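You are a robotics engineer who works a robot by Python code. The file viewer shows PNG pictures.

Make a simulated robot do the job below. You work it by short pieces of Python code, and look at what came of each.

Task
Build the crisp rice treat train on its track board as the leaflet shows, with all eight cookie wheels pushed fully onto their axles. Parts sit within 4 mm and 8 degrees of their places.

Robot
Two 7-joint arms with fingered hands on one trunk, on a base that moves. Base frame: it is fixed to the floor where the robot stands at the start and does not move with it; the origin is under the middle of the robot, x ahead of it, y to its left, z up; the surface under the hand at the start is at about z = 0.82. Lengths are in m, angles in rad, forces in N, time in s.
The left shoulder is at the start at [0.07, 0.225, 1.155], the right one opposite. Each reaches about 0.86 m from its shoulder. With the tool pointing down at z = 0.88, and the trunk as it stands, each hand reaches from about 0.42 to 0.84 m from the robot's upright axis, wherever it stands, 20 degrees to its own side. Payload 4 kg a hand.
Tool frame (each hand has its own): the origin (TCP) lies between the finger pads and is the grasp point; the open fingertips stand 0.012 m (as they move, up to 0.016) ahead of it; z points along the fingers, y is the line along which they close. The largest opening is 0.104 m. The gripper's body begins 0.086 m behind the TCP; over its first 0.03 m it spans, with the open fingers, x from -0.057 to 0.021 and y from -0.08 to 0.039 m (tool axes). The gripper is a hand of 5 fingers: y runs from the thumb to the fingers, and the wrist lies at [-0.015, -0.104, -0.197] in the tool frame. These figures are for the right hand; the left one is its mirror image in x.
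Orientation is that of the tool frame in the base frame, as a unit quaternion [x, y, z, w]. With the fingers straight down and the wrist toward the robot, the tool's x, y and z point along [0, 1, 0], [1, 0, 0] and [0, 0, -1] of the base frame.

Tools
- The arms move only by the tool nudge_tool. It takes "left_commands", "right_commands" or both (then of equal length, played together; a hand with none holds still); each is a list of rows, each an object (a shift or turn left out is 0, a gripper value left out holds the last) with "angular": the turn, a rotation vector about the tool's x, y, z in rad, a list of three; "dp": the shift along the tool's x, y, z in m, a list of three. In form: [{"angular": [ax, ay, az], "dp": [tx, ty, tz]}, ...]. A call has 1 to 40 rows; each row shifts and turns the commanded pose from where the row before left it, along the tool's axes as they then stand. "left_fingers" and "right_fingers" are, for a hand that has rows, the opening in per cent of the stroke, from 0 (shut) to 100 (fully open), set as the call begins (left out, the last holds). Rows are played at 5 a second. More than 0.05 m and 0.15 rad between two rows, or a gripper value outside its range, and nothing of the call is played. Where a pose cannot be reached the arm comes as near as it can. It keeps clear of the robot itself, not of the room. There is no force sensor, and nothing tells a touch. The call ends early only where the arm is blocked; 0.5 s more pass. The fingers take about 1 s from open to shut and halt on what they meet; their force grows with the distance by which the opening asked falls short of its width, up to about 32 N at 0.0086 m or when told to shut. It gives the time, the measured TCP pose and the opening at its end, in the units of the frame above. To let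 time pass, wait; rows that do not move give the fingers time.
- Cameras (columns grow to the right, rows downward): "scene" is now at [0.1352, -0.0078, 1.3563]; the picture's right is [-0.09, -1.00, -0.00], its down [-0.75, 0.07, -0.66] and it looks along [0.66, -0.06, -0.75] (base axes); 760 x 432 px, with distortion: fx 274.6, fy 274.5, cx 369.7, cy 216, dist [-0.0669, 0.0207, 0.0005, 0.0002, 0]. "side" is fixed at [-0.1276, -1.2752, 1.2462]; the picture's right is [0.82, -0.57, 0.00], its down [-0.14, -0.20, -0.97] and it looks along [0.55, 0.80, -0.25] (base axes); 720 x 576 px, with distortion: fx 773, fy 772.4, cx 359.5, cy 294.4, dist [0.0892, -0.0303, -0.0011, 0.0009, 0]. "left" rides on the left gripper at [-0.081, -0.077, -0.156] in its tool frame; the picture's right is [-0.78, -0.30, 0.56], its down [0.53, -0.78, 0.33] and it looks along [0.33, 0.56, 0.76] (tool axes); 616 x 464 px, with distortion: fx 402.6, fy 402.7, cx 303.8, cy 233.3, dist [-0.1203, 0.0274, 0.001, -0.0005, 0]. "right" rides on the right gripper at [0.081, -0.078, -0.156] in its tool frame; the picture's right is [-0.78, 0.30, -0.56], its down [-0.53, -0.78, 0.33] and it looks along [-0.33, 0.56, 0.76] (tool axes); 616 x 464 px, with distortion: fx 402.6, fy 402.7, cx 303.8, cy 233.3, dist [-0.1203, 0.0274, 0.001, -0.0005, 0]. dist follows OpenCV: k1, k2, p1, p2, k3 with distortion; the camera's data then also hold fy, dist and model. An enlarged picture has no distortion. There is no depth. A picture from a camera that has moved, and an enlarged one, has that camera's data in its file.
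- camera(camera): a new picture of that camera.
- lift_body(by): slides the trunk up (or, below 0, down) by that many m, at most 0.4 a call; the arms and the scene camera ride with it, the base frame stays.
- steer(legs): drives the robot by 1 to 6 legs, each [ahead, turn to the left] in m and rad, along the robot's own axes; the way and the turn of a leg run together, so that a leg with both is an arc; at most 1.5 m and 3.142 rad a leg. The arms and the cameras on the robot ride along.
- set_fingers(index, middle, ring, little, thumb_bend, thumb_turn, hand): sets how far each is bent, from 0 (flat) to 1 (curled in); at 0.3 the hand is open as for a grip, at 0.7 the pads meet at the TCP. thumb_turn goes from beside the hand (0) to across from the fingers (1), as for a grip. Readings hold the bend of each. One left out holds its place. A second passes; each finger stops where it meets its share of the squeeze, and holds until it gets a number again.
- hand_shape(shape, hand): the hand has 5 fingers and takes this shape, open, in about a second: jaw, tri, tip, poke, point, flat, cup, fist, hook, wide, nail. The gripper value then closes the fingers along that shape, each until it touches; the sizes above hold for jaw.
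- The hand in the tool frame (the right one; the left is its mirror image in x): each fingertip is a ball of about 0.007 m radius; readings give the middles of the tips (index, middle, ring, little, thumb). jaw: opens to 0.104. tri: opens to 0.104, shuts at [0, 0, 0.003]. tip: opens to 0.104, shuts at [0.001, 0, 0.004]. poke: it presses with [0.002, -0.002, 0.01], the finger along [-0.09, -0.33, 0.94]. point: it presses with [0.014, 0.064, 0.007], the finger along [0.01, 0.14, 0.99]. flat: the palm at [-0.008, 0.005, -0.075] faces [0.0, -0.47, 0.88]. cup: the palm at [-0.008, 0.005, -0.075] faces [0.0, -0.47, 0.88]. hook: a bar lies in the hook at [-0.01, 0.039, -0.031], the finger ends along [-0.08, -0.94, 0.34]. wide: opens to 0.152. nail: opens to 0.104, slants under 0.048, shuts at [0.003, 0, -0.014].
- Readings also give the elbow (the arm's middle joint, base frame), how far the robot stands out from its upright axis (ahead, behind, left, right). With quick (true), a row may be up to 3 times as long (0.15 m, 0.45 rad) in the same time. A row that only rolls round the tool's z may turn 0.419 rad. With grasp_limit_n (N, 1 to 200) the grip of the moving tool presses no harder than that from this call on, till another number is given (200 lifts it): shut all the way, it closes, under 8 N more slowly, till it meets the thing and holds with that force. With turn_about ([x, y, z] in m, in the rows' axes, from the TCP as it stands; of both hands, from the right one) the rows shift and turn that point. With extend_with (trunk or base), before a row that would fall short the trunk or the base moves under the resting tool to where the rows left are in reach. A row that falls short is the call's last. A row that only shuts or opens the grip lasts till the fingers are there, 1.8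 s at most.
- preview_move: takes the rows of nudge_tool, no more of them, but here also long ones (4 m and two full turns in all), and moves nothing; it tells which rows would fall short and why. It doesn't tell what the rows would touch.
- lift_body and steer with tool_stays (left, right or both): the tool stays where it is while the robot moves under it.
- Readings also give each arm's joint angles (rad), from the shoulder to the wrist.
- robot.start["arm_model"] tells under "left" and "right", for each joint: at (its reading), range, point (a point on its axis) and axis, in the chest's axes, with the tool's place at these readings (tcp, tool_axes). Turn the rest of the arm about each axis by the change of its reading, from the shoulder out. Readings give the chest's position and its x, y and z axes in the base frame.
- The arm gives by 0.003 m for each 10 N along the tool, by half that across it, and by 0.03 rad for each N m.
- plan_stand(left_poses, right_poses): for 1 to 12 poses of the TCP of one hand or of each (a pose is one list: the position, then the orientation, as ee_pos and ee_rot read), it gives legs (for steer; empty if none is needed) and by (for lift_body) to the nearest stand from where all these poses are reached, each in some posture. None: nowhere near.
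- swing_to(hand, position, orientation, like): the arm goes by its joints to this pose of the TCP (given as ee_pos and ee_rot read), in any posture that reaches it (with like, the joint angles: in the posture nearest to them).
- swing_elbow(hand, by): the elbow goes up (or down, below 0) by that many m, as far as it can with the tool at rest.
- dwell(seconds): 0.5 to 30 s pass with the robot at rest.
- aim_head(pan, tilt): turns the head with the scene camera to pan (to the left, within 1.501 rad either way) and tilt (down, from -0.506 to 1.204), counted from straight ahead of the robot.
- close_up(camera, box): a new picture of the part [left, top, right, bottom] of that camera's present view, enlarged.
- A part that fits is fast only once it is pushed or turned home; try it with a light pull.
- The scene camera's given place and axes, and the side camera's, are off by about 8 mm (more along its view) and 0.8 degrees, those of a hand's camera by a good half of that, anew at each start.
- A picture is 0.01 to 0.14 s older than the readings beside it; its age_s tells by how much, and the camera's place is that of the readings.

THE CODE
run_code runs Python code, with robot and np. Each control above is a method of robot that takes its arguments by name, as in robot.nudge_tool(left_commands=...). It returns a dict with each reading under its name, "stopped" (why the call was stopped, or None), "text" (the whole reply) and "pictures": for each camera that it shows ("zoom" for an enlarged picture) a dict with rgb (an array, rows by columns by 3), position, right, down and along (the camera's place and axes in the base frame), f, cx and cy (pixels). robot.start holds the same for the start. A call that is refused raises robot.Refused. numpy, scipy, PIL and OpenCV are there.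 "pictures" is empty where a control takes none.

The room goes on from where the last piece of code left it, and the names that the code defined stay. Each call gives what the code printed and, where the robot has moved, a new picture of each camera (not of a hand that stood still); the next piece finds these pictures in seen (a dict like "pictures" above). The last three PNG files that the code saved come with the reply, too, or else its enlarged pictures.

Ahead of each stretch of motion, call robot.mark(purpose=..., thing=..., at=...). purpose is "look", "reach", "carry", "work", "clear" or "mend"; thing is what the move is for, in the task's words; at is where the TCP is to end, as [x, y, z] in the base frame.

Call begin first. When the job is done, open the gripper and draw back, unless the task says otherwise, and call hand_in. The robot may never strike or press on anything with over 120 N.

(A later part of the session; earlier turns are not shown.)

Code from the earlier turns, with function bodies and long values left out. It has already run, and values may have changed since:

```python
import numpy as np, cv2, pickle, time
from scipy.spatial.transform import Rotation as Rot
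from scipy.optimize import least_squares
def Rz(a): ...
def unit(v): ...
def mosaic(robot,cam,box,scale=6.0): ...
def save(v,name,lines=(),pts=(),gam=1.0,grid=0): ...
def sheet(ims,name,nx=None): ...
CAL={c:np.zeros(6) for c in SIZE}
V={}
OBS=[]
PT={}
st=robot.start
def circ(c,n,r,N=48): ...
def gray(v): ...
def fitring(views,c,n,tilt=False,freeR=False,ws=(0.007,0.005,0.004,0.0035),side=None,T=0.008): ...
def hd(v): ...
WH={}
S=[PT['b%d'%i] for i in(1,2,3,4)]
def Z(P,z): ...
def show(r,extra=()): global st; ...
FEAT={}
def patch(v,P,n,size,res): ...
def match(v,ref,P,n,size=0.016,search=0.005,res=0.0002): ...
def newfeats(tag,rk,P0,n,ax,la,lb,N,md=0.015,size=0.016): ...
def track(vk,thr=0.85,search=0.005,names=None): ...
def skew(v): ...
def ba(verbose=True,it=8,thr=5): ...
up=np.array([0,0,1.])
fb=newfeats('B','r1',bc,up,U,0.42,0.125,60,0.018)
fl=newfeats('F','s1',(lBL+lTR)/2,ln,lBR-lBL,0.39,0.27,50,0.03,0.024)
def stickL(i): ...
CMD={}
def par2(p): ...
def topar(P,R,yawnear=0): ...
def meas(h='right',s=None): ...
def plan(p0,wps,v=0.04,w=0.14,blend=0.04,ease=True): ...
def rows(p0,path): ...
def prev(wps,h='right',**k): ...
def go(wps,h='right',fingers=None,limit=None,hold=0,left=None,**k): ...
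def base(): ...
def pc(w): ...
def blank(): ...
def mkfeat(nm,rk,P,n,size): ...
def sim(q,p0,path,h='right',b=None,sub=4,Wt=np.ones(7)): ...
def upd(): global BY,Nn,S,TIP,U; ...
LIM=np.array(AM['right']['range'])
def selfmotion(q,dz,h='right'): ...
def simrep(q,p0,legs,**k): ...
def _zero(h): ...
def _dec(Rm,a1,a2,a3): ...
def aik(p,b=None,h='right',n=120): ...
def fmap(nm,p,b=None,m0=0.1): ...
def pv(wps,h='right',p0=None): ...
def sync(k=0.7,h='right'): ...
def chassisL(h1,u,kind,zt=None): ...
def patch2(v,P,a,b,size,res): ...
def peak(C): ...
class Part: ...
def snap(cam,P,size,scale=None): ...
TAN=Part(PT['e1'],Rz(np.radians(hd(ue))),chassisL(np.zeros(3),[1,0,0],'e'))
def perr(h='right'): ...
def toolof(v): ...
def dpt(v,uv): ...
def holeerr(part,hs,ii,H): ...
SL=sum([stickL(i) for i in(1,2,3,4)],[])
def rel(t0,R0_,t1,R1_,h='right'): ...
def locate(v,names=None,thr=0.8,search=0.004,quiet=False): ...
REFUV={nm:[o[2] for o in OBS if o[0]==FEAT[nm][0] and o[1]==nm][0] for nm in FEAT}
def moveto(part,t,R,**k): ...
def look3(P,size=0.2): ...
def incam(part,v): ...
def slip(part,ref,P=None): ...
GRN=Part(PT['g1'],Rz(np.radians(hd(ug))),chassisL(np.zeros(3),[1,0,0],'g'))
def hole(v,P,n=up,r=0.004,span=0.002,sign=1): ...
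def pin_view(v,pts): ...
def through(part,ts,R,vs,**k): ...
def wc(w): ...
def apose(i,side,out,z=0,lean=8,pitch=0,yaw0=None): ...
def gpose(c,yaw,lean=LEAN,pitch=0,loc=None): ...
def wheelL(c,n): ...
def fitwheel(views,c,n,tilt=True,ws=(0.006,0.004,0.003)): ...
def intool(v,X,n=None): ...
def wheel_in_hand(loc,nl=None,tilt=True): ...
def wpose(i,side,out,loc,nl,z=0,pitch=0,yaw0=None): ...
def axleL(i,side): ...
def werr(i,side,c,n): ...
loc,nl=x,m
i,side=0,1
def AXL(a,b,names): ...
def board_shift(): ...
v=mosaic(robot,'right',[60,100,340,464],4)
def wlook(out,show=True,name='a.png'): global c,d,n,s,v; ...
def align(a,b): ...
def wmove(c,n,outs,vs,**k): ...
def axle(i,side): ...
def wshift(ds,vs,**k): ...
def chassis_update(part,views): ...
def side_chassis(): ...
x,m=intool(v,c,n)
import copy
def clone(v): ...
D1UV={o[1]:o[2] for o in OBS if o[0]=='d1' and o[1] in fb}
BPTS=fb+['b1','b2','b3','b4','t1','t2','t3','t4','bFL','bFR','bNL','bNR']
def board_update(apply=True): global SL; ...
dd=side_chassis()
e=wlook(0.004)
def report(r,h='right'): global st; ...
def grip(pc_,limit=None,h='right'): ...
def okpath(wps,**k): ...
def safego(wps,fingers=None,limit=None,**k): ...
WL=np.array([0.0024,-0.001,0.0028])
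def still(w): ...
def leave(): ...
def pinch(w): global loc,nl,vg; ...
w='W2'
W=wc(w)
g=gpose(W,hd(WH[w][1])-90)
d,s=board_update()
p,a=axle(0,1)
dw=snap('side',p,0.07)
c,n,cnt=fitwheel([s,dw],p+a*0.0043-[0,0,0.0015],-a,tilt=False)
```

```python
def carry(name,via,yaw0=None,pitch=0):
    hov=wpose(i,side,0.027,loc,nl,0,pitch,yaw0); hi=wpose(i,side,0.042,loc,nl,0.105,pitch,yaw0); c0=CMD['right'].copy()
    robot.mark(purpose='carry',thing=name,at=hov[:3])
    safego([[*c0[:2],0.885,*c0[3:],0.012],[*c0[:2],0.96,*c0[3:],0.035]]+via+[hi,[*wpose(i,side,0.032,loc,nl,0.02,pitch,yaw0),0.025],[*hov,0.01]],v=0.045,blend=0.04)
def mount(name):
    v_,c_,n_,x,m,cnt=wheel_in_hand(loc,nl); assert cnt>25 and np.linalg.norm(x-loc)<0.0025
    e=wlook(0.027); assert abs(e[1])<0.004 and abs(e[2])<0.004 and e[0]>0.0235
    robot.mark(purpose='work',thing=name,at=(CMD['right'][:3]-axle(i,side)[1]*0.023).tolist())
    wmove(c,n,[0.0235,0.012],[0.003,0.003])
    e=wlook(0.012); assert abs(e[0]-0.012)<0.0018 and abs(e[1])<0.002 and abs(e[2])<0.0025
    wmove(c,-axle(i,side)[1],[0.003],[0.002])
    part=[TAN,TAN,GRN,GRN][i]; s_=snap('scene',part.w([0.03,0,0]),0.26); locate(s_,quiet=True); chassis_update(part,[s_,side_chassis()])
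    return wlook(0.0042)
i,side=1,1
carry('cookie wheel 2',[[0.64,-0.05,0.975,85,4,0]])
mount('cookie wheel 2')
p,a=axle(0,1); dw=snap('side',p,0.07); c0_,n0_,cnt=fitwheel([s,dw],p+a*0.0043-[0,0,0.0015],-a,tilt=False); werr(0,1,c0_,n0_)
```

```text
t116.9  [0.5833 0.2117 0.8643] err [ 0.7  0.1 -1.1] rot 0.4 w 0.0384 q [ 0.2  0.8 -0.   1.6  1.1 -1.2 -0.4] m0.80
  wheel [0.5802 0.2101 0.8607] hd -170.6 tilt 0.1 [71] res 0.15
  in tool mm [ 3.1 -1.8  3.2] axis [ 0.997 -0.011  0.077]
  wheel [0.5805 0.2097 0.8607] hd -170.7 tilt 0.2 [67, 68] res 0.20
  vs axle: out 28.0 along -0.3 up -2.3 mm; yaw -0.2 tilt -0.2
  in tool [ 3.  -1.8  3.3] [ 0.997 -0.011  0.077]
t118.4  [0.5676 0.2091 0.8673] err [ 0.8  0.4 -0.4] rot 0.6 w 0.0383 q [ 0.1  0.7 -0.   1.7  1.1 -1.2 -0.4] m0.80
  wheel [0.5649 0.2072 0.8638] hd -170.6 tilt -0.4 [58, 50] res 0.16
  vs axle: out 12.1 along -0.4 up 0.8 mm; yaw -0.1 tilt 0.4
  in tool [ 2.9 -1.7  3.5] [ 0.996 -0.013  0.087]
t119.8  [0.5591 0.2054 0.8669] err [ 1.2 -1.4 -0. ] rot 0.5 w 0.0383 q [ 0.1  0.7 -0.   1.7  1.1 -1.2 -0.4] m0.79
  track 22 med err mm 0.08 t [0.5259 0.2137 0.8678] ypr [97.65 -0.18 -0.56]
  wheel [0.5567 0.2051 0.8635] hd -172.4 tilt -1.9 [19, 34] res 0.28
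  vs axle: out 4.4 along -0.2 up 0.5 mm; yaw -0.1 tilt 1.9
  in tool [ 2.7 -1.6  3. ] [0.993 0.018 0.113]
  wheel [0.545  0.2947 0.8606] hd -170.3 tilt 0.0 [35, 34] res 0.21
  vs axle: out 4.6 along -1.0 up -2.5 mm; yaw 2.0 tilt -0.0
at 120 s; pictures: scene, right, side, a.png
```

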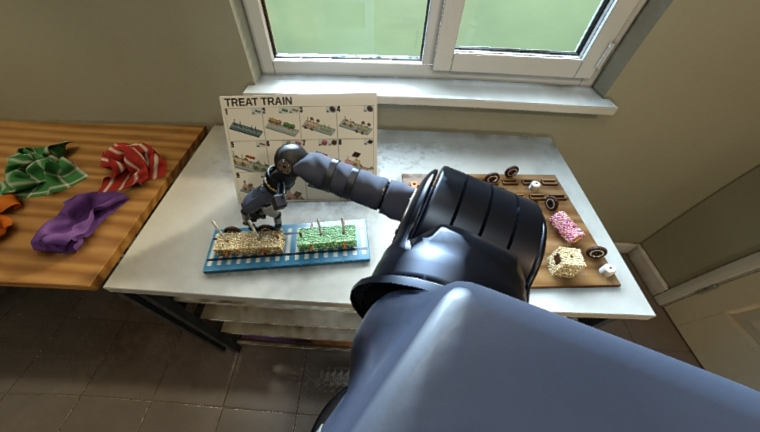

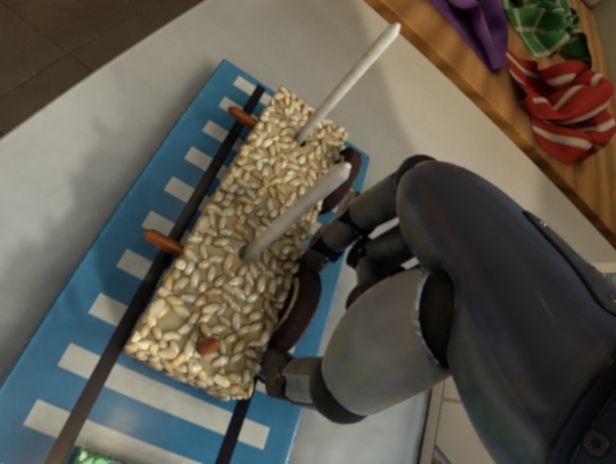

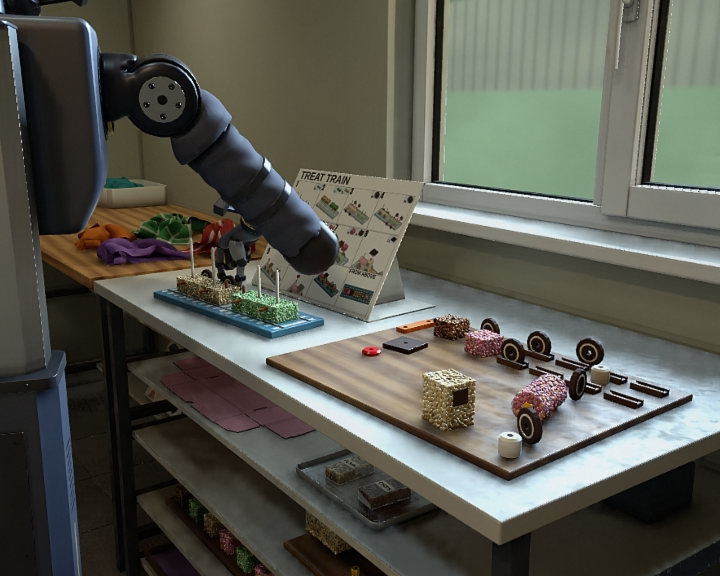

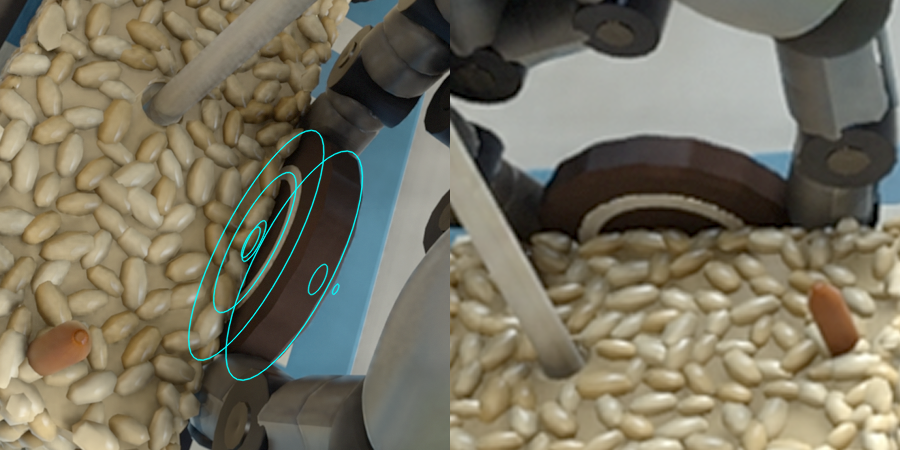

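```python
d,s=board_update()
def route(w,yw,ii,sd,yq,pitch=0,mid=None):
    g=gpose(wc(w),yw); y0=CMD['right'][3]
    return [[0.64,-0.05,0.975,(y0+yw)/2,4,0],[*g[:2],0.96,*g[3:]],g,[*g[:2],0.96,*g[3:]],mid or [0.6,-0.12,0.99,(yw+yq)/2,4,pitch/2],wpose(ii,sd,0.042,loc,nl,0.105,pitch,yq),wpose(ii,sd,0.03,loc,nl,0,pitch,yq),wpose(ii,sd,0.003,loc,nl,0,pitch,yq)]
def pv2(tag,wps):
    p=np.array(CMD['right']); path=[]; idx=[]
    for k,w in enumerate(wps):
        w=np.array(w[:6],float); n=int(np.abs(w[3:]-p[3:]).max()//100)+1
        for t in np.arange(1,n+1)/n: path.append(p+(w-p)*t); idx.append(k)
        p=w
    try: t=robot.preview_move(right_commands=rows(CMD['right'],path))['text'].split('\n')[0]
    except robot.Refused as e: t=str(e)
    print(tag,'OK' if 'every row' in t else (t[27:150],idx))
L0=leave()
print(np.round(wpose(1,-1,0.003,loc,nl,0,15,-81),3))
for pit in(0,15):
    for ii in(0,1):
        pv2(('W6 -85 > -81',ii,pit),L0+route('W6',-85.5,ii,-1,-81,pit))
        pv2(('W6 94 > 279',ii,pit),L0+route('W6',94.5,ii,-1,279,pit))
pv2('W6 274',L0+route('W6',274.5,1,-1,279,15)); pv2('W3 85',L0+route('W3',85.5,0,-1,279,15)); pv2('W7',L0+route('W7',17.6,0,-1,279,15)); pv2('W7 -81',L0+route('W7',17.6,0,-1,-81,15))
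pv2('W4 far',L0+route('W4',-85.5,2,1,99)); pv2('W5 far',L0+route('W5',-77.4,2,1,99)); pv2('W8 far',L0+route('W8',-102.6,2,1,99)); pv2('W8 77',L0+route('W8',77.4,2,1,99))
blank()
```

```text
board moved: stick1 [0.  0.1 0. ] stick4 [-0.   0.1  0. ] 34
[  0.497   0.194   0.865 -84.101   4.008  15.035]
('W6 -85 > -81', 0, 0) (": row 9, 10, 11 (row 9: the arm would meet the robot's body; short by 0.366 m and 0.0 rad; another posture of the arm reach", [0, 1, 2, 3, 4, 5, 6, 7, 8, 9, 10])
('W6 94 > 279', 0, 0) (': row 6, 9, 10, 11 (row 6: joint 4 at its end (1 is at the shoulder); short by 0.033 m and 0.0 rad; another posture of the ', [0, 1, 2, 3, 4, 5, 6, 7, 8, 9, 10])
('W6 -85 > -81', 1, 0) (": row 9, 10, 11 (row 9: the arm would meet the robot's body; short by 0.284 m and 0.0 rad; another posture of the arm reach", [0, 1, 2, 3, 4, 5, 6, 7, 8, 9, 10])
('W6 94 > 279', 1, 0) (': row 6, 9, 10, 11 (row 6: joint 4 at its end (1 is at the shoulder); short by 0.033 m and 0.0 rad; another posture of the ', [0, 1, 2, 3, 4, 5, 6, 7, 8, 9, 10])
('W6 -85 > -81', 0, 15) (": row 9, 10, 11 (row 9: the arm would meet the robot's body; short by 0.355 m and 0.105 rad; another posture of the arm rea", [0, 1, 2, 3, 4, 5, 6, 7, 8, 9, 10])
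('W6 94 > 279', 0, 15) (': row 6, 9, 10, 11 (row 6: joint 4 at its end (1 is at the shoulder); short by 0.033 m and 0.0 rad; another posture of the ', [0, 1, 2, 3, 4, 5, 6, 7, 8, 9, 10])
('W6 -85 > -81', 1, 15) (": row 9, 10, 11 (row 9: the arm would meet the robot's body; short by 0.274 m and 0.105 rad; another posture of the arm rea", [0, 1, 2, 3, 4, 5, 6, 7, 8, 9, 10])
('W6 94 > 279', 1, 15) (': row 6, 10, 11 (row 6: joint 4 at its end (1 is at the shoulder); short by 0.033 m and 0.0 rad; another posture of the arm', [0, 1, 2, 3, 4, 5, 6, 7, 8, 9, 10])
W6 274 (': row 5, 6, 7, 8 (row 5: joint 7 at its end (1 is at the shoulder); short by 0.216 m and 0.82 rad; another posture of the a', [0, 1, 2, 3, 4, 5, 6, 7, 8, 9, 10])
W3 85 OK
W7 OK
W7 -81 (': row 9, 10, 11 (row 9: joint 7 at its end (1 is at the shoulder); short by 0.281 m and 0.593 rad; another posture of the a', [0, 1, 2, 3, 4, 5, 6, 7, 8, 9, 10])
W4 far (': row 8, 9 (row 8: joint 4 at its end (1 is at the shoulder); short by 0.05 m and 0.209 rad; another posture of the arm rea', [0, 1, 2, 3, 4, 5, 6, 7, 8, 9, 10])
W5 far (': row 8, 9 (row 8: joint 4 at its end (1 is at the shoulder); short by 0.042 m and 0.14 rad; another posture of the arm rea', [0, 1, 2, 3, 4, 5, 6, 7, 8, 9, 10])
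W8 far (': row 6, 11, 12, 13 (row 6: joint 4 at its end (1 is at the shoulder); short by 0.207 m and 0.593 rad; another posture of t', [0, 1, 2, 3, 3, 4, 4, 5, 6, 7, 7, 8, 8, 9, 10])
W8 77 (': row 5, 6, 7, 8 (row 5: joint 1, 6 at its end (1 is at the shoulder); short by 0.08 m and 0.017 rad; another posture of th', [0, 1, 2, 3, 4, 5, 6, 7, 8, 9, 10])
at 120 s; pictures: scene, side, z.png
```

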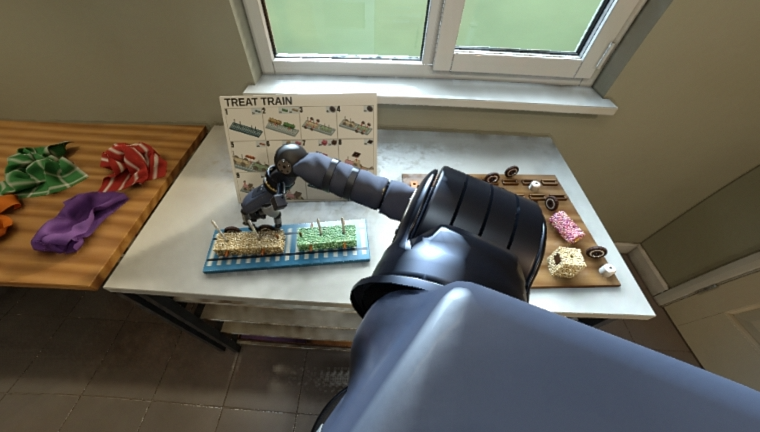

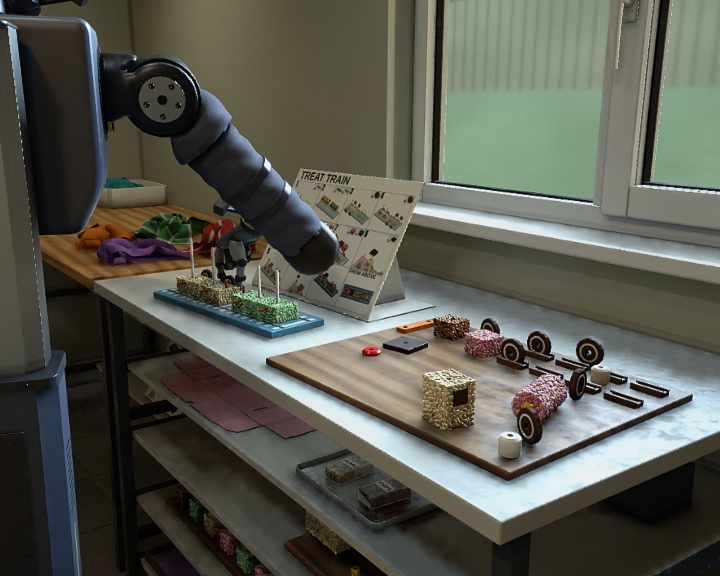

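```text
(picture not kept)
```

```python
dd=side_chassis(); ims=[]; CR={}
for ii in range(4):
    p,a=axle(ii,-1)
    for nm,vv in(('d',dd),('s',s)):
        CR[nm,ii]=vv.around(p+a*0.0184,0.024,240); ims.append(save(CR[nm,ii],None,lines=[circ(p+a*0.0184,a,0.001),circ(p+a*0.0144,a,0.003)],gam=0.6))
for k,(part,hx) in enumerate(((TAN,0.082),(TAN,0),(GRN,0),(GRN,0.058))):
    P=part.w([hx,0,0]); ims.append(save(s.around(P,0.024,240),None,lines=[circ(P,up,0.004),circ(Z(S[k],P[2]),up,0.003)],gam=0.8))
for part,hx in((TAN,-0.0479),(GRN,-0.0499)):
    P=part.w([hx,0,0.0172])
    for vv in(dd,s): ims.append(save(vv.around(P,0.024,240),None,lines=[circ(P,up,0.001),circ(P-[0,0,0.004],up,0.003)],gam=0.7))
sheet(ims,'a.png',8)
```

```text
at 120 s; pictures: a.png
```

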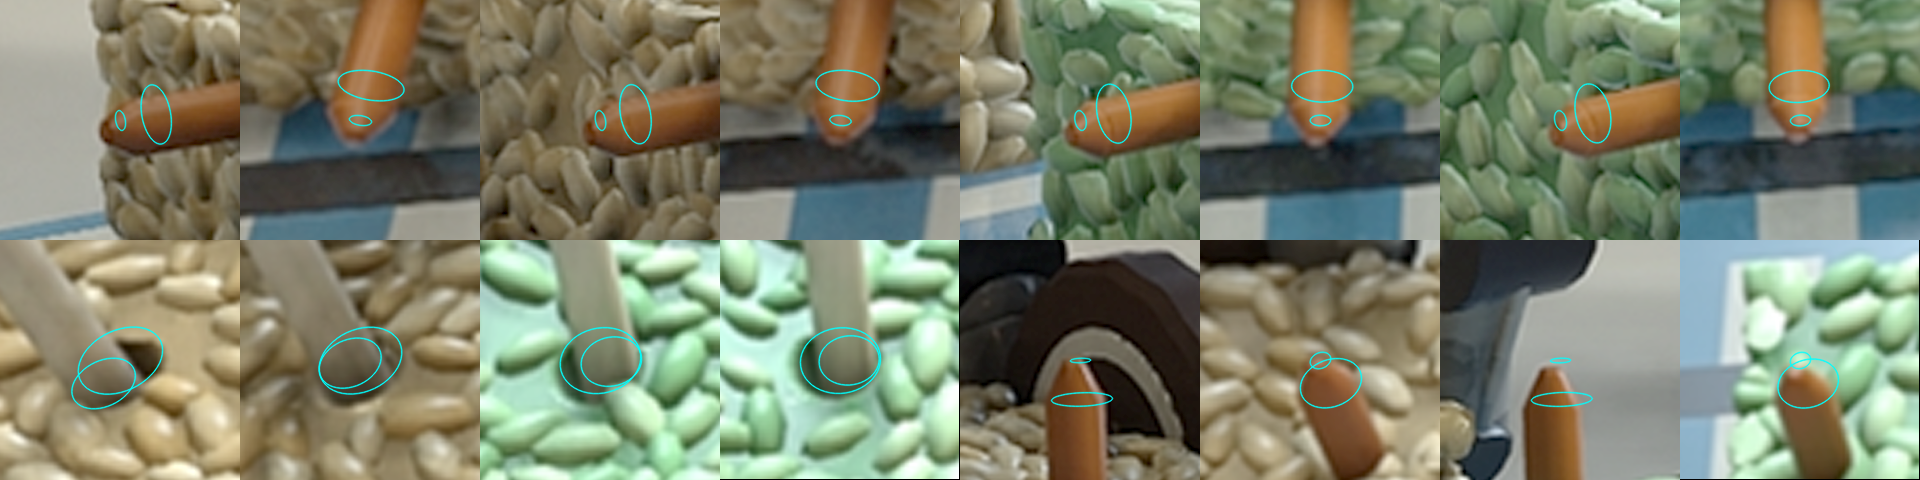

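```python
def refit(part,obs):
    def un(x): return part.t+x[:3],Rz(np.radians(hd(part.R[:,0]))+x[3])
    def res(x):
        t,R=un(x); return np.concatenate([v.proj(t+R@np.array(P))-uv for v,P,uv in obs])
    o=least_squares(res,np.zeros(4),x_scale=1e-3); part.t,part.R=un(o.x); print(np.round(o.x*1e3,1),np.round(o.fun,0))
H=0.0437
pinv=[vv.around(part.w([hx,0,0.0172]),0.024,240) for part,hx in((TAN,-0.0479),(GRN,-0.0499)) for vv in(dd,s)]
refit(TAN,[(CR['d',0],(0.0768,H,-0.0047),(105,131)),(CR['s',0],(0.0768,H,-0.0047),(112,137)),(CR['d',1],(-0.013,H,-0.0047),(109,130)),(CR['s',1],(-0.013,H,-0.0047),(114,138)),(pinv[0],(-0.0479,0,0.0174),(117,121)),(pinv[1],(-0.0479,0,0.0174),(124,125))])
refit(GRN,[(CR['d',2],(-0.0247,-H,-0.0047),(108,131)),(CR['s',2],(-0.0247,-H,-0.0047),(116,140)),(CR['d',3],(0.0591,-H,-0.0047),(112,130)),(CR['s',3],(0.0591,-H,-0.0047),(118,137)),(pinv[2],(-0.0499,0,0.0174),(110,127)),(pinv[3],(-0.0499,0,0.0174),(115,131))])
AXO=[0.0768,-0.0130,-0.0247,0.0591]
holeerr(TAN,(0,0.082),(1,0),0); holeerr(GRN,(0,0.058),(2,3),0); print(TAN.t[2]-S[0][2],GRN.t[2]-S[0][2])
TAN.F=[]; GRN.F=[]
TAN.learn(s,[(x,y,0.0006) for x in(-0.03,0.018,0.032,0.046,0.06,0.1) for y in(-0.012,0.012)]); TAN.learn(dd,[(x,0.025,-0.016) for x in(-0.048,0.025,0.04)],a=(-1,0,0),b=(0,0,1),size=0.016)
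GRN.learn(s,[(x,y,0.0006) for x in(-0.034,-0.018,0.02,0.036,0.078) for y in(-0.012,0.012)]); GRN.learn(dd,[(0.09,y,-0.015) for y in(-0.012,0,0.012)],a=(0,1,0),b=(0,0,1),size=0.016); GRN.learn(dd,[(x,-0.025,-0.016) for x in(0.01,0.025)],a=(1,0,0),b=(0,0,1),size=0.016)
werr(1,1,c,n); werr(0,1,c0_,n0_); blank()
```

```text
[-1.   0.1 -0.7  3.4] [ 0. -2.  4. -0.  0. -1.  5. -4. -4.  3. -7.  2.]
[-0.9  0.2 -0.8 -0.4] [ 0. -2.  1. -6. -3. -1. -0. -2. -1.  4.  2.  4.]
   stick 2 top along 0.7 across -0.7 above tip -79.6
   stick 2 top along 0.7 across -0.7 above tip -79.6
   stick 1 top along 0.7 across 1.4 above tip -87.3
   stick 1 top along 0.7 across 1.4 above tip -87.3
   stick 3 top along -1.4 across -0.6 above tip -65.2
   stick 3 top along -1.4 across -0.6 above tip -65.2
   stick 4 top along -1.2 across -0.8 above tip -65.5
   stick 4 top along -1.2 across -0.8 above tip -65.5
0.0301369749621494 0.030272757328001942
  vs axle: out 5.3 along 0.1 up 1.2 mm; yaw -0.3 tilt 1.9
  vs axle: out 5.8 along -0.4 up -1.8 mm; yaw 1.9 tilt -0.0
at 120 s; pictures: z.png
```

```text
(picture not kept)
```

```python
WL=np.array([0.0022,-0.001,0.0028])
robot.mark(purpose='clear',thing='cookie wheel 2',at=leave()[-1][:3])
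grip(pc(0.056))
w='W3'; assert still(w); W=wc(w); g=gpose(W,hd(WH[w][1])-90); print(g)
robot.mark(purpose='reach',thing='cookie wheel 3',at=g[:3])
safego(leave()+[[0.66,-0.08,0.975,92,4,0],[*g[:2],0.96,*g[3:]],[*g[:2],0.89,*g[3:],0.03],[*g,0.01]],v=0.045,blend=0.03)
pinch(w)
```

```text
t121.8  [0.5589 0.2053 0.8668] err [ 1.  -1.5 -0.1] rot 0.6 w 0.0583 q [ 0.1  0.7 -0.   1.7  1.1 -1.2 -0.4] m0.79
  still? W3 (array([ 0., -0., -0.]), 1.0)
[np.float64(0.8016083737667925), np.float64(-0.33036185491535874), np.float64(0.8575360334337686), np.float64(85.4708005514317), 4, 0]
t127.1  [ 0.8016 -0.3303  0.8572] err [-0.   0.1 -0.3] rot 0.3 w 0.0557 q [-0.6  1.   1.3  0.5  1.5 -1.6 -1.8] m0.37
  wheel [ 0.7975 -0.3315  0.8558] hd 175.4 tilt 0.5 [71] res 0.51
  in tool mm [ 2.5 -2.3  2.2] axis [0.998 0.004 0.07 ]
t128.2  [ 0.8015 -0.3303  0.8575] err [-0.1  0.1 -0. ] rot 0.3 w 0.0414 q [-0.6  1.   1.3  0.5  1.5 -1.6 -1.8] m0.37
  wheel [ 0.7975 -0.3304  0.8564] hd 175.2 tilt 0.1 [64] res 0.17
  in tool mm [ 2.6 -1.1  1.8] axis [0.997 0.007 0.076]
at 128 s; pictures: scene, right, side, a.png
```

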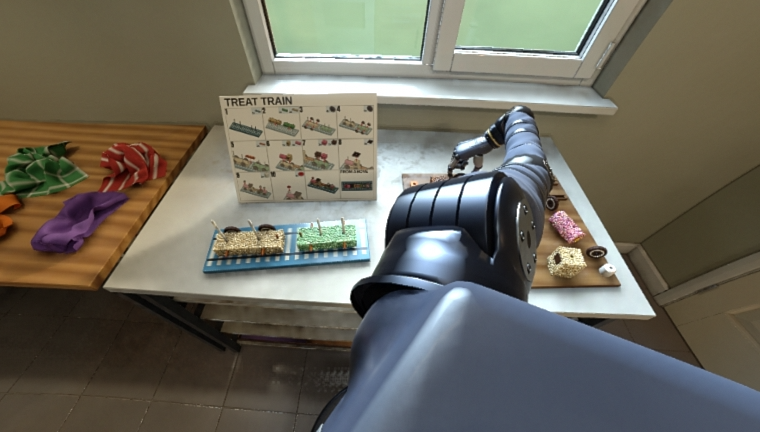

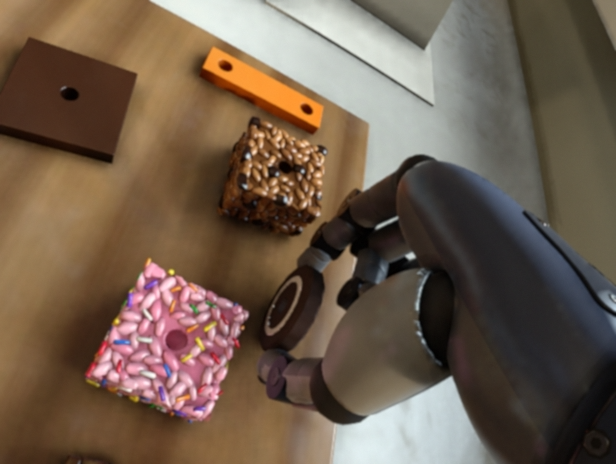

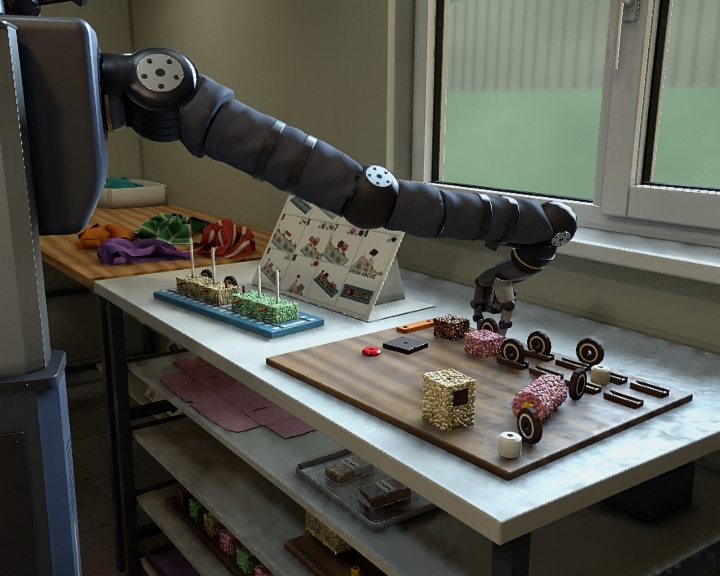

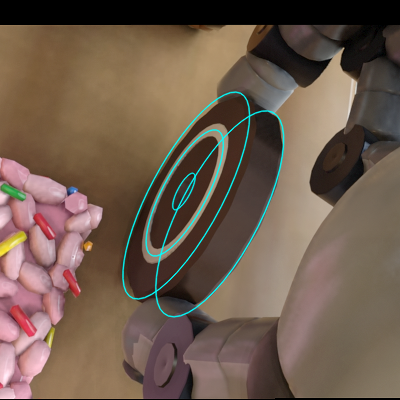

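```python
V['r7']=mosaic(robot,'right',[60,20,360,440],3)
i,side=0,-1
carry('cookie wheel 3',[[0.62,-0.14,0.99,170,4,5],[0.5,0.08,1.0,245,4,12]],279,15)
v_,c_,n_,x,m,cnt=wheel_in_hand(loc,nl)
e=wlook(0.027)
```

```text
PREVIEW 35 right hand would fall short: row 28, 29, 30, 31, 32, 33, 35 (row 28: joint 1, 2 at its end (1 is at the shoulder); short by 0.023 m and 0.052 rad; another posture of the arm reaches the last pose; with extend_with the robot looks for a place from which the rows are in reach)
right fingertips at the last pose, as now bent (base f
Traceback (most recent call last):
  File "code62", line 4, in <module>
    carry('cookie wheel 3',[[0.62,-0.14,0.99,170,4,5],[0.5,0.08,1.0,245,4,12]],279,15)
    ~~~~~^^^^^^^^^^^^^^^^^^^^^^^^^^^^^^^^^^^^^^^^^^^^^^^^^^^^^^^^^^^^^^^^^^^^^^^^^^^^^
  File "code57", line 5, in carry
    safego([[*c0[:2],0.885,*c0[3:],0.012],[*c0[:2],0.96,*c0[3:],0.035]]+via+[hi,[*wpose(i,side,0.032,loc,nl,0.02,pitch,yaw0),0.025],[*hov,0.01]],v=0.045,blend=0.04)
    ~~~~~~^^^^^^^^^^^^^^^^^^^^^^^^^^^^^^^^^^^^^^^^^^^^^^^^^^^^^^^^^^^^^^^^^^^^^^^^^^^^^^^^^^^^^^^^^^^^^^^^^^^^^^^^^^^^^^^^^^^^^^^^^^^^^^^^^^^^^^^^^^^^^^^^^^^^^^^^^^
  File "code56", line 18, in safego
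    assert okpath(wps,**k),'not in reach'
           ~~~~~~^^^^^^^^^
AssertionError: not in reach
at 128 s; pictures: scene, side, 840_zoom.png, 841_zoom.png, 842_zoom.png
```

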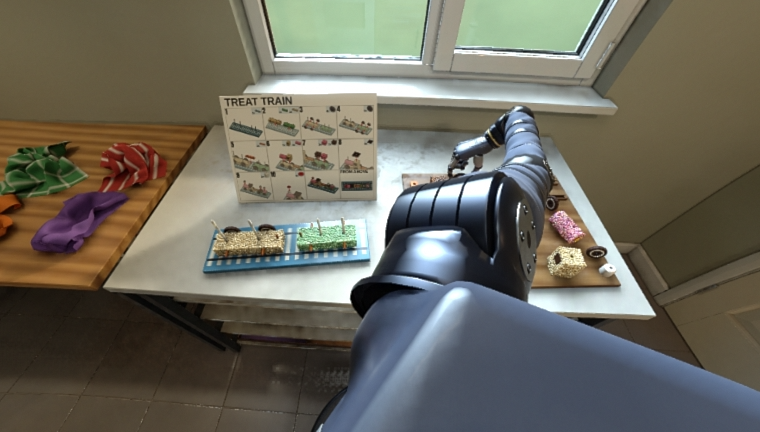

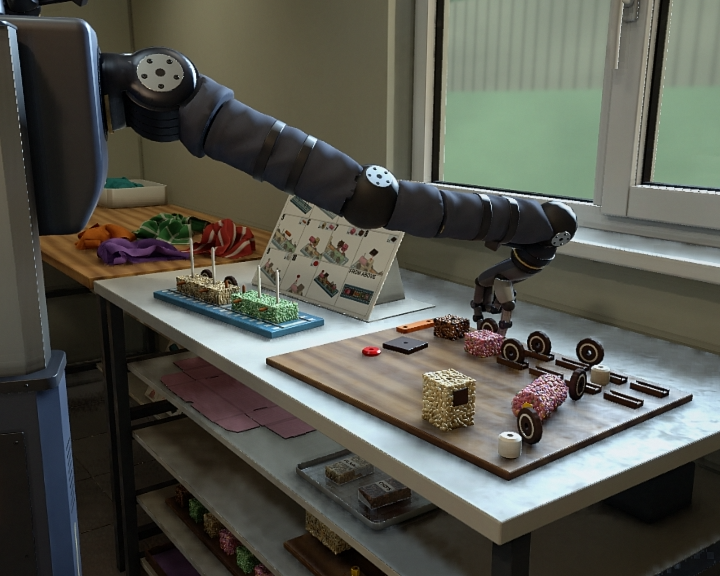

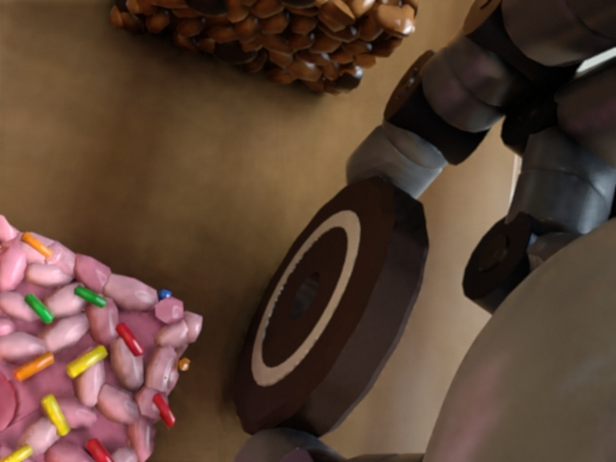

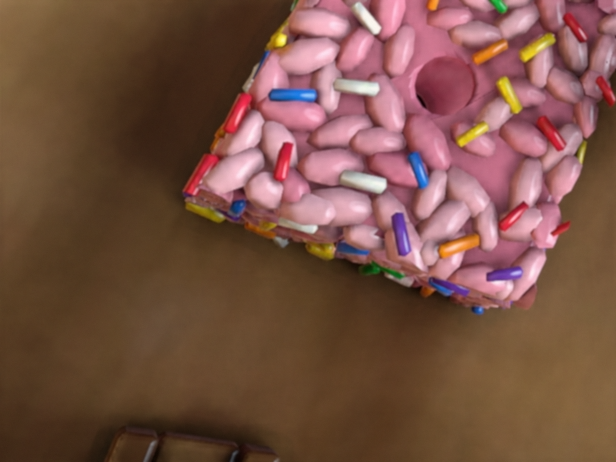

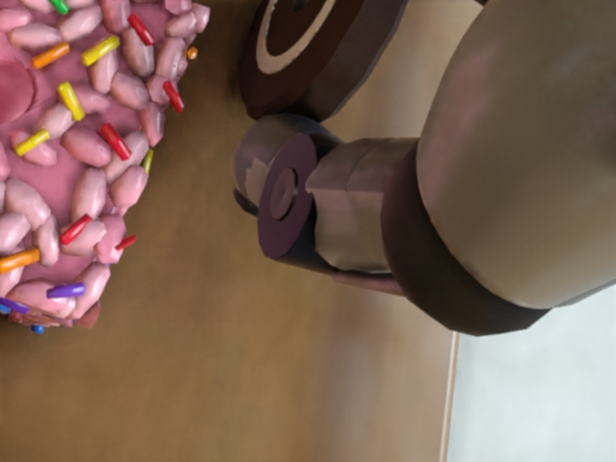

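```python
def okpath(wps,quiet=False,**k):
    path=plan(CMD['right'],wps,**k); stp=max(1,int(np.ceil(len(path)/40))); path=path[::-1][::stp][::-1]
    t=robot.preview_move(right_commands=rows(CMD['right'],path))['text']
    if 'every row' not in t:
        if not quiet: print('PREVIEW',len(path),t[27:170])
        return False
    return True
def carry(name,vias,yaw0=None,pitch=0):
    blank(); hov=wpose(i,side,0.027,loc,nl,0,pitch,yaw0); hi=wpose(i,side,0.042,loc,nl,0.105,pitch,yaw0); c0=CMD['right'].copy()
    robot.mark(purpose='carry',thing=name,at=hov[:3])
    W_=[[[*c0[:2],0.885,*c0[3:],0.012],[*c0[:2],0.96,*c0[3:],0.035]]+via+[hi,[*wpose(i,side,0.032,loc,nl,0.02,pitch,yaw0),0.025],[*hov,0.01]] for via in vias]
    ok=[okpath(w_+[wpose(i,side,0.002,loc,nl,0,pitch,yaw0)],v=0.045,blend=0.04) for w_ in W_]; print(ok)
    safego(W_[ok.index(True)],v=0.045,blend=0.04)
carry('cookie wheel 3',[[[0.62,-0.08,0.99,125,4,3],[0.52,0.17,1.005,205,4,10]],[[0.62,-0.05,0.99,110,4,3],[0.52,0.2,1.005,185,4,10]],[[0.6,-0.1,0.99,145,4,5],[0.5,0.15,1.005,215,4,12]],[[0.6,-0.12,0.99,182,4,7.5]]],279,15)
v_,c_,n_,x,m,cnt=wheel_in_hand(loc,nl)
e=wlook(0.027)
```

```text
PREVIEW 34 : row 26, 27, 28, 29, 30, 31, 32 (row 26: joint 1, 2 at its end (1 is at the shoulder); short by 0.013 m and 0.087 rad; another posture of the 
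PREVIEW 35 : row 28, 29, 30, 31, 32, 33 (row 28: joint 1, 2 at its end (1 is at the shoulder); short by 0.029 m and 0.105 rad; another posture of the arm 
[True, True, False, False]
t136.7  [0.4605 0.2811 0.8635] err [-0.   0.2 -0.1] rot 0.1 w 0.0403 q [ 1.3  0.5 -1.7  1.3  1.5 -1.7 -2.8] m0.20
  wheel [0.4648 0.2845 0.8604] hd 8.6 tilt 0.2 [67] res 0.14
  in tool mm [ 2.2 -0.9  2.7] axis [ 0.997 -0.002  0.076]
  wheel [0.4634 0.2844 0.8589] hd 8.4 tilt 0.0 [31, 1, 63] res 0.27
  vs axle: out 26.4 along -2.2 up -3.5 mm; yaw 0.6 tilt -0.0
  in tool [ 1.1 -1.5  4.2] [0.997 0.001 0.078]
at 137 s; pictures: scene, right, side, z.png, a.png
```

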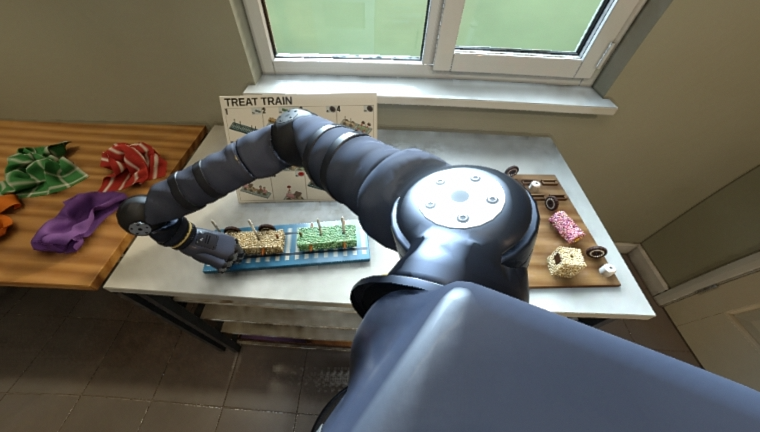

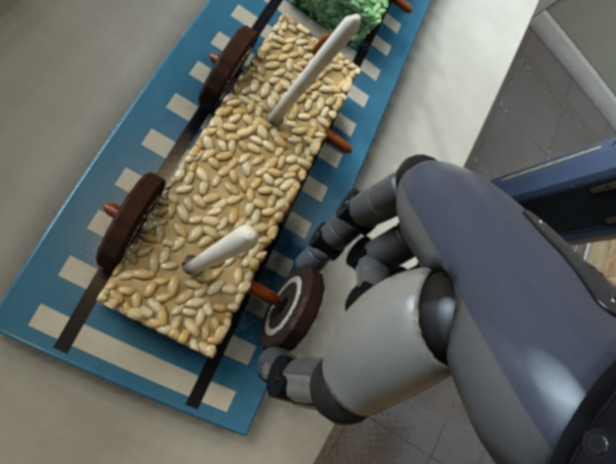

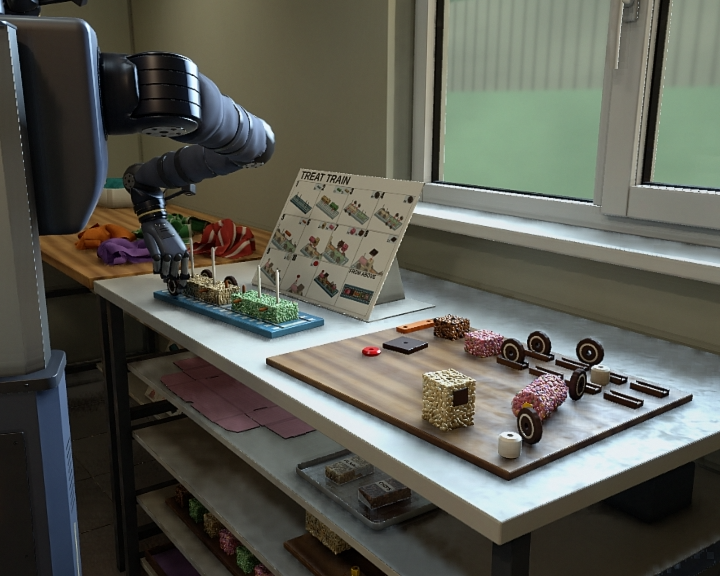

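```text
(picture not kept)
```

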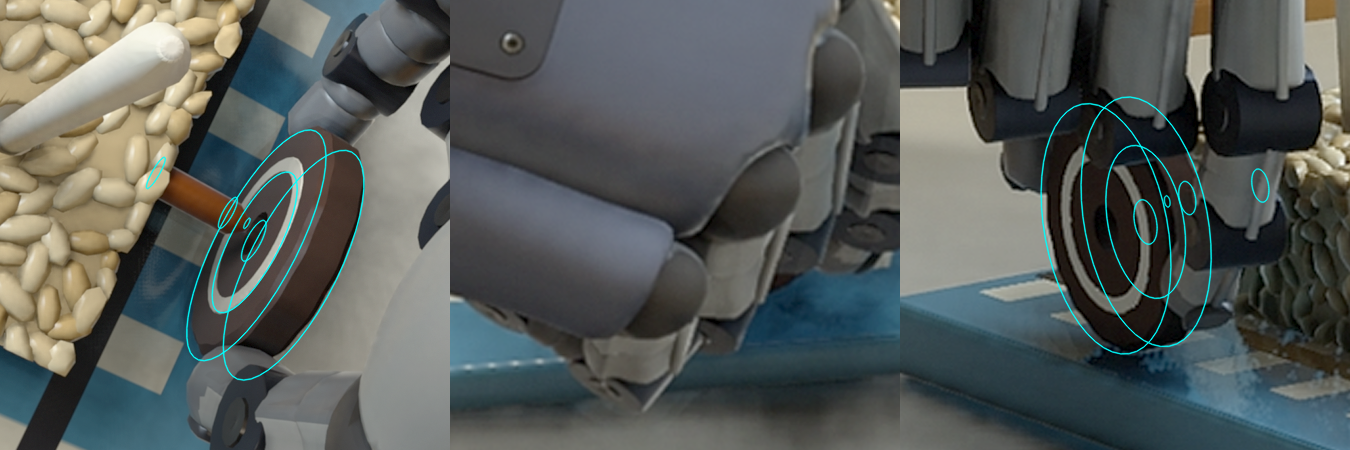

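```python
c7,n7=WH['W7']
for T in(0.008,0.009,0.010):
    cc,nn,_,cnt,m_=fitring([V['s0'],V['d0']],c7,n7,side=[0,1],T=T); print(T,cc,round(m_,2))
v=mosaic(robot,'right',[0,0,400,464],4); locate(v,fb); V['r8']=v
cc,nn,cnt=fitwheel([v],c,n); werr(i,side,cc,nn)
for T in(0.008,0.009,0.010):
    c2,n2,_,cnt,m_=fitring([v,d],cc+nn*0.004,nn,side=[0,1],T=T,tilt=True); print(T,c2,cnt,round(m_,2)); werr(i,side,c2-n2*0.004,n2)
L=wheelL(cc,nn)+sum([axleL(k,sd) for k in(0,1) for sd in(1,-1)],[])+TAN.lines()[:1]+SL
sheet([save(v.around(TAN.w([0.065,0,0]),0.13,900),None,lines=L,gam=0.6),save(v.around(TAN.w([-0.01,0,0]),0.13,900),None,lines=L,gam=0.6)],'a.png')
```

```text
0.008 [ 0.7191 -0.5867  0.8543] 0.29
0.009 [ 0.7184 -0.5861  0.8547] 0.2
0.01 [ 0.7177 -0.5855  0.8552] 0.29
  locate right 14 d [ 0.7 -0.7  0.6 -1.4  0.4  1. ] med 0.69
  wheel [0.4645 0.2836 0.8602] hd 8.5 tilt 0.2 [60] res 0.13
  vs axle: out 25.4 along -1.2 up -2.1 mm; yaw 0.6 tilt -0.2
0.008 [0.4677 0.2838 0.8581] [60, 63] 1.43
  vs axle: out 26.2 along -1.0 up -4.3 mm; yaw 0.5 tilt -0.5
0.009 [0.4681 0.284  0.8591] [59, 63] 0.5
  vs axle: out 25.8 along -1.1 up -3.3 mm; yaw 0.5 tilt -0.3
0.01 [0.4684 0.2841 0.8599] [60, 63] 0.5
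  vs axle: out 25.5 along -1.1 up -2.4 mm; yaw 0.7 tilt -0.2
at 137 s; pictures: a.png
```

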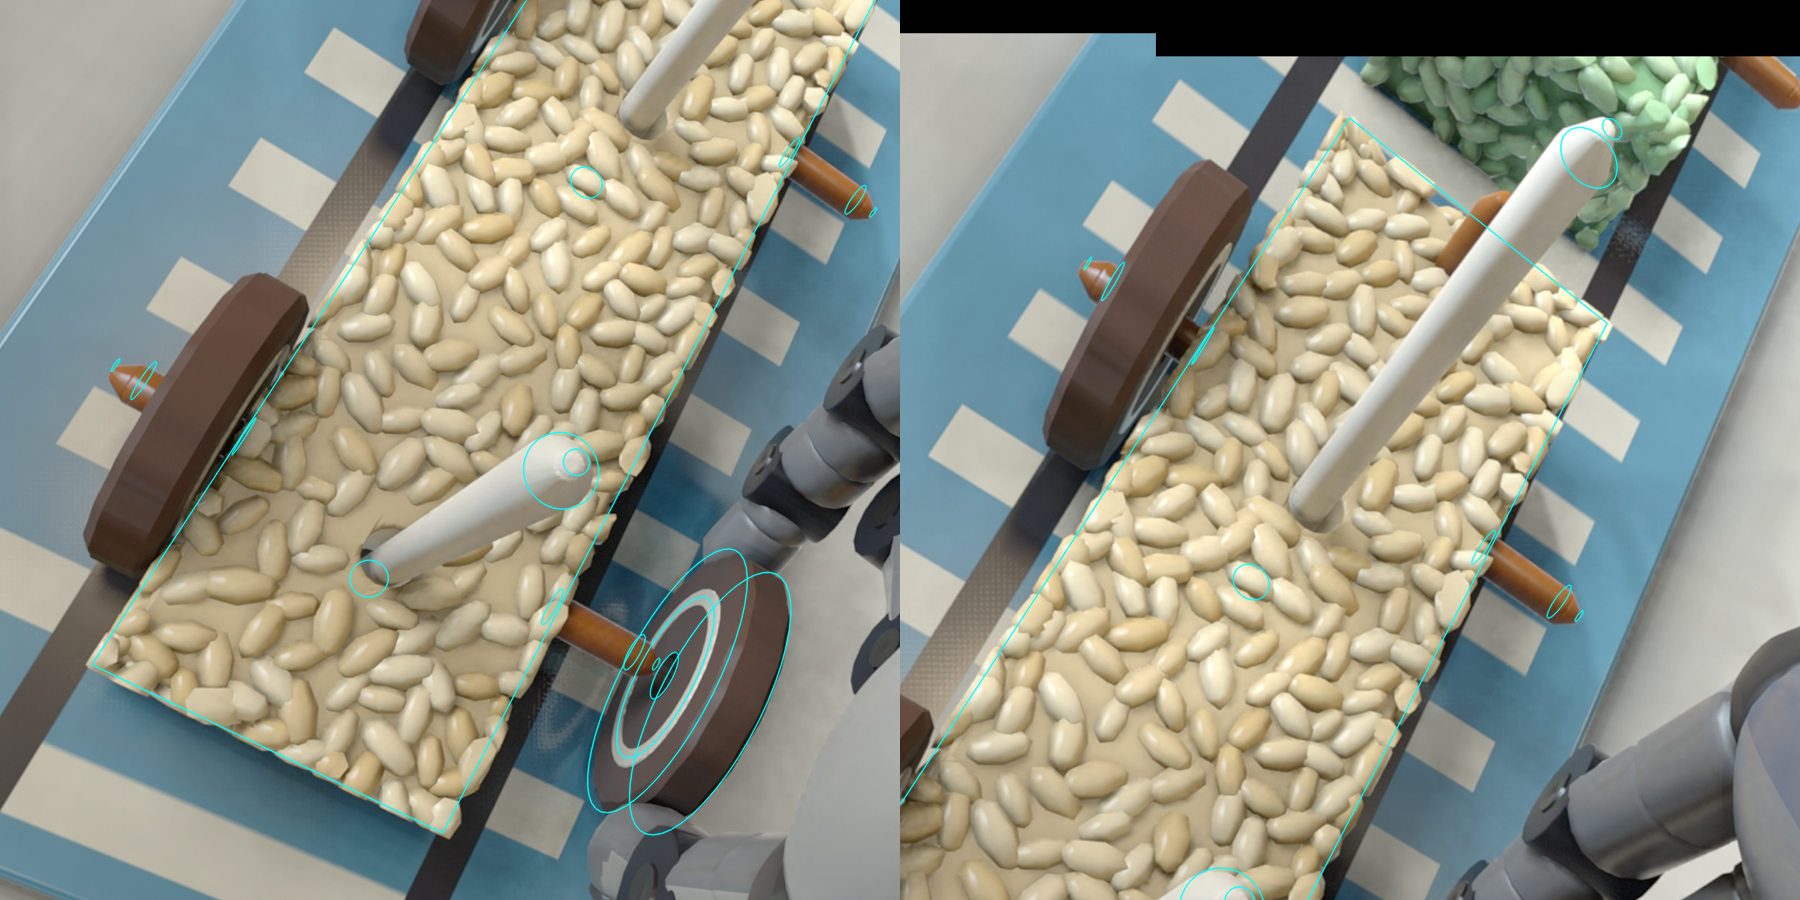

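```python
TT=0.0093
def fitwheel(views,c,n,tilt=True,ws=(0.006,0.004,0.003)):
    side=[0 if (v.pose()[0]-c)@n>0 else 1 for v in views]
    cc,nn,r_,cnt,m=fitring(views,c+n*0.004,n,tilt=tilt,side=side,ws=ws,T=TT); c=cc-nn*0.004
    print('  wheel',np.round(c,4),'hd %.1f tilt %.1f'%(hd(nn),np.degrees(np.arcsin(nn[2]))),cnt,'res %.2f'%m); return c,nn,cnt
s=snap('scene',TAN.w([0.03,0,0]),0.3); locate(s); dd=side_chassis(); TAN.track([s,dd],flat=True); ims=[]
for k in(0,1):
    p,a=axle(k,1); ck,nk,cnt=fitwheel([s,dd,v],p+a*0.0058-[0,0,0.0015],-a,ws=(0.004,0.003,0.0025)); werr(k,1,ck,nk)
    ims+=[save(vv.around(ck,0.06,450),None,lines=wheelL(ck,nk)[:1]+axleL(k,1),gam=0.6) for vv in(v,dd)]
sheet(ims,'a.png')
```

```text
locate scene 14 d [-0.  -0.1  0.  -0.1  0.2  0.4] med 0.17
  track 11 med err mm 0.04 t [0.5252 0.2142 0.867 ] ypr [98.18  0.    0.  ]
  wheel [0.5442 0.295  0.8607] hd -171.0 tilt 0.6 [31, 34, 23] res 0.44
  vs axle: out 5.3 along -0.4 up -1.6 mm; yaw 0.8 tilt -0.6
  wheel [0.558  0.2064 0.8606] hd -170.1 tilt 3.8 [33, 27, 24] res 0.35
  vs axle: out 6.4 along -0.5 up -1.7 mm; yaw 1.7 tilt -3.8
at 137 s; pictures: a.png
```

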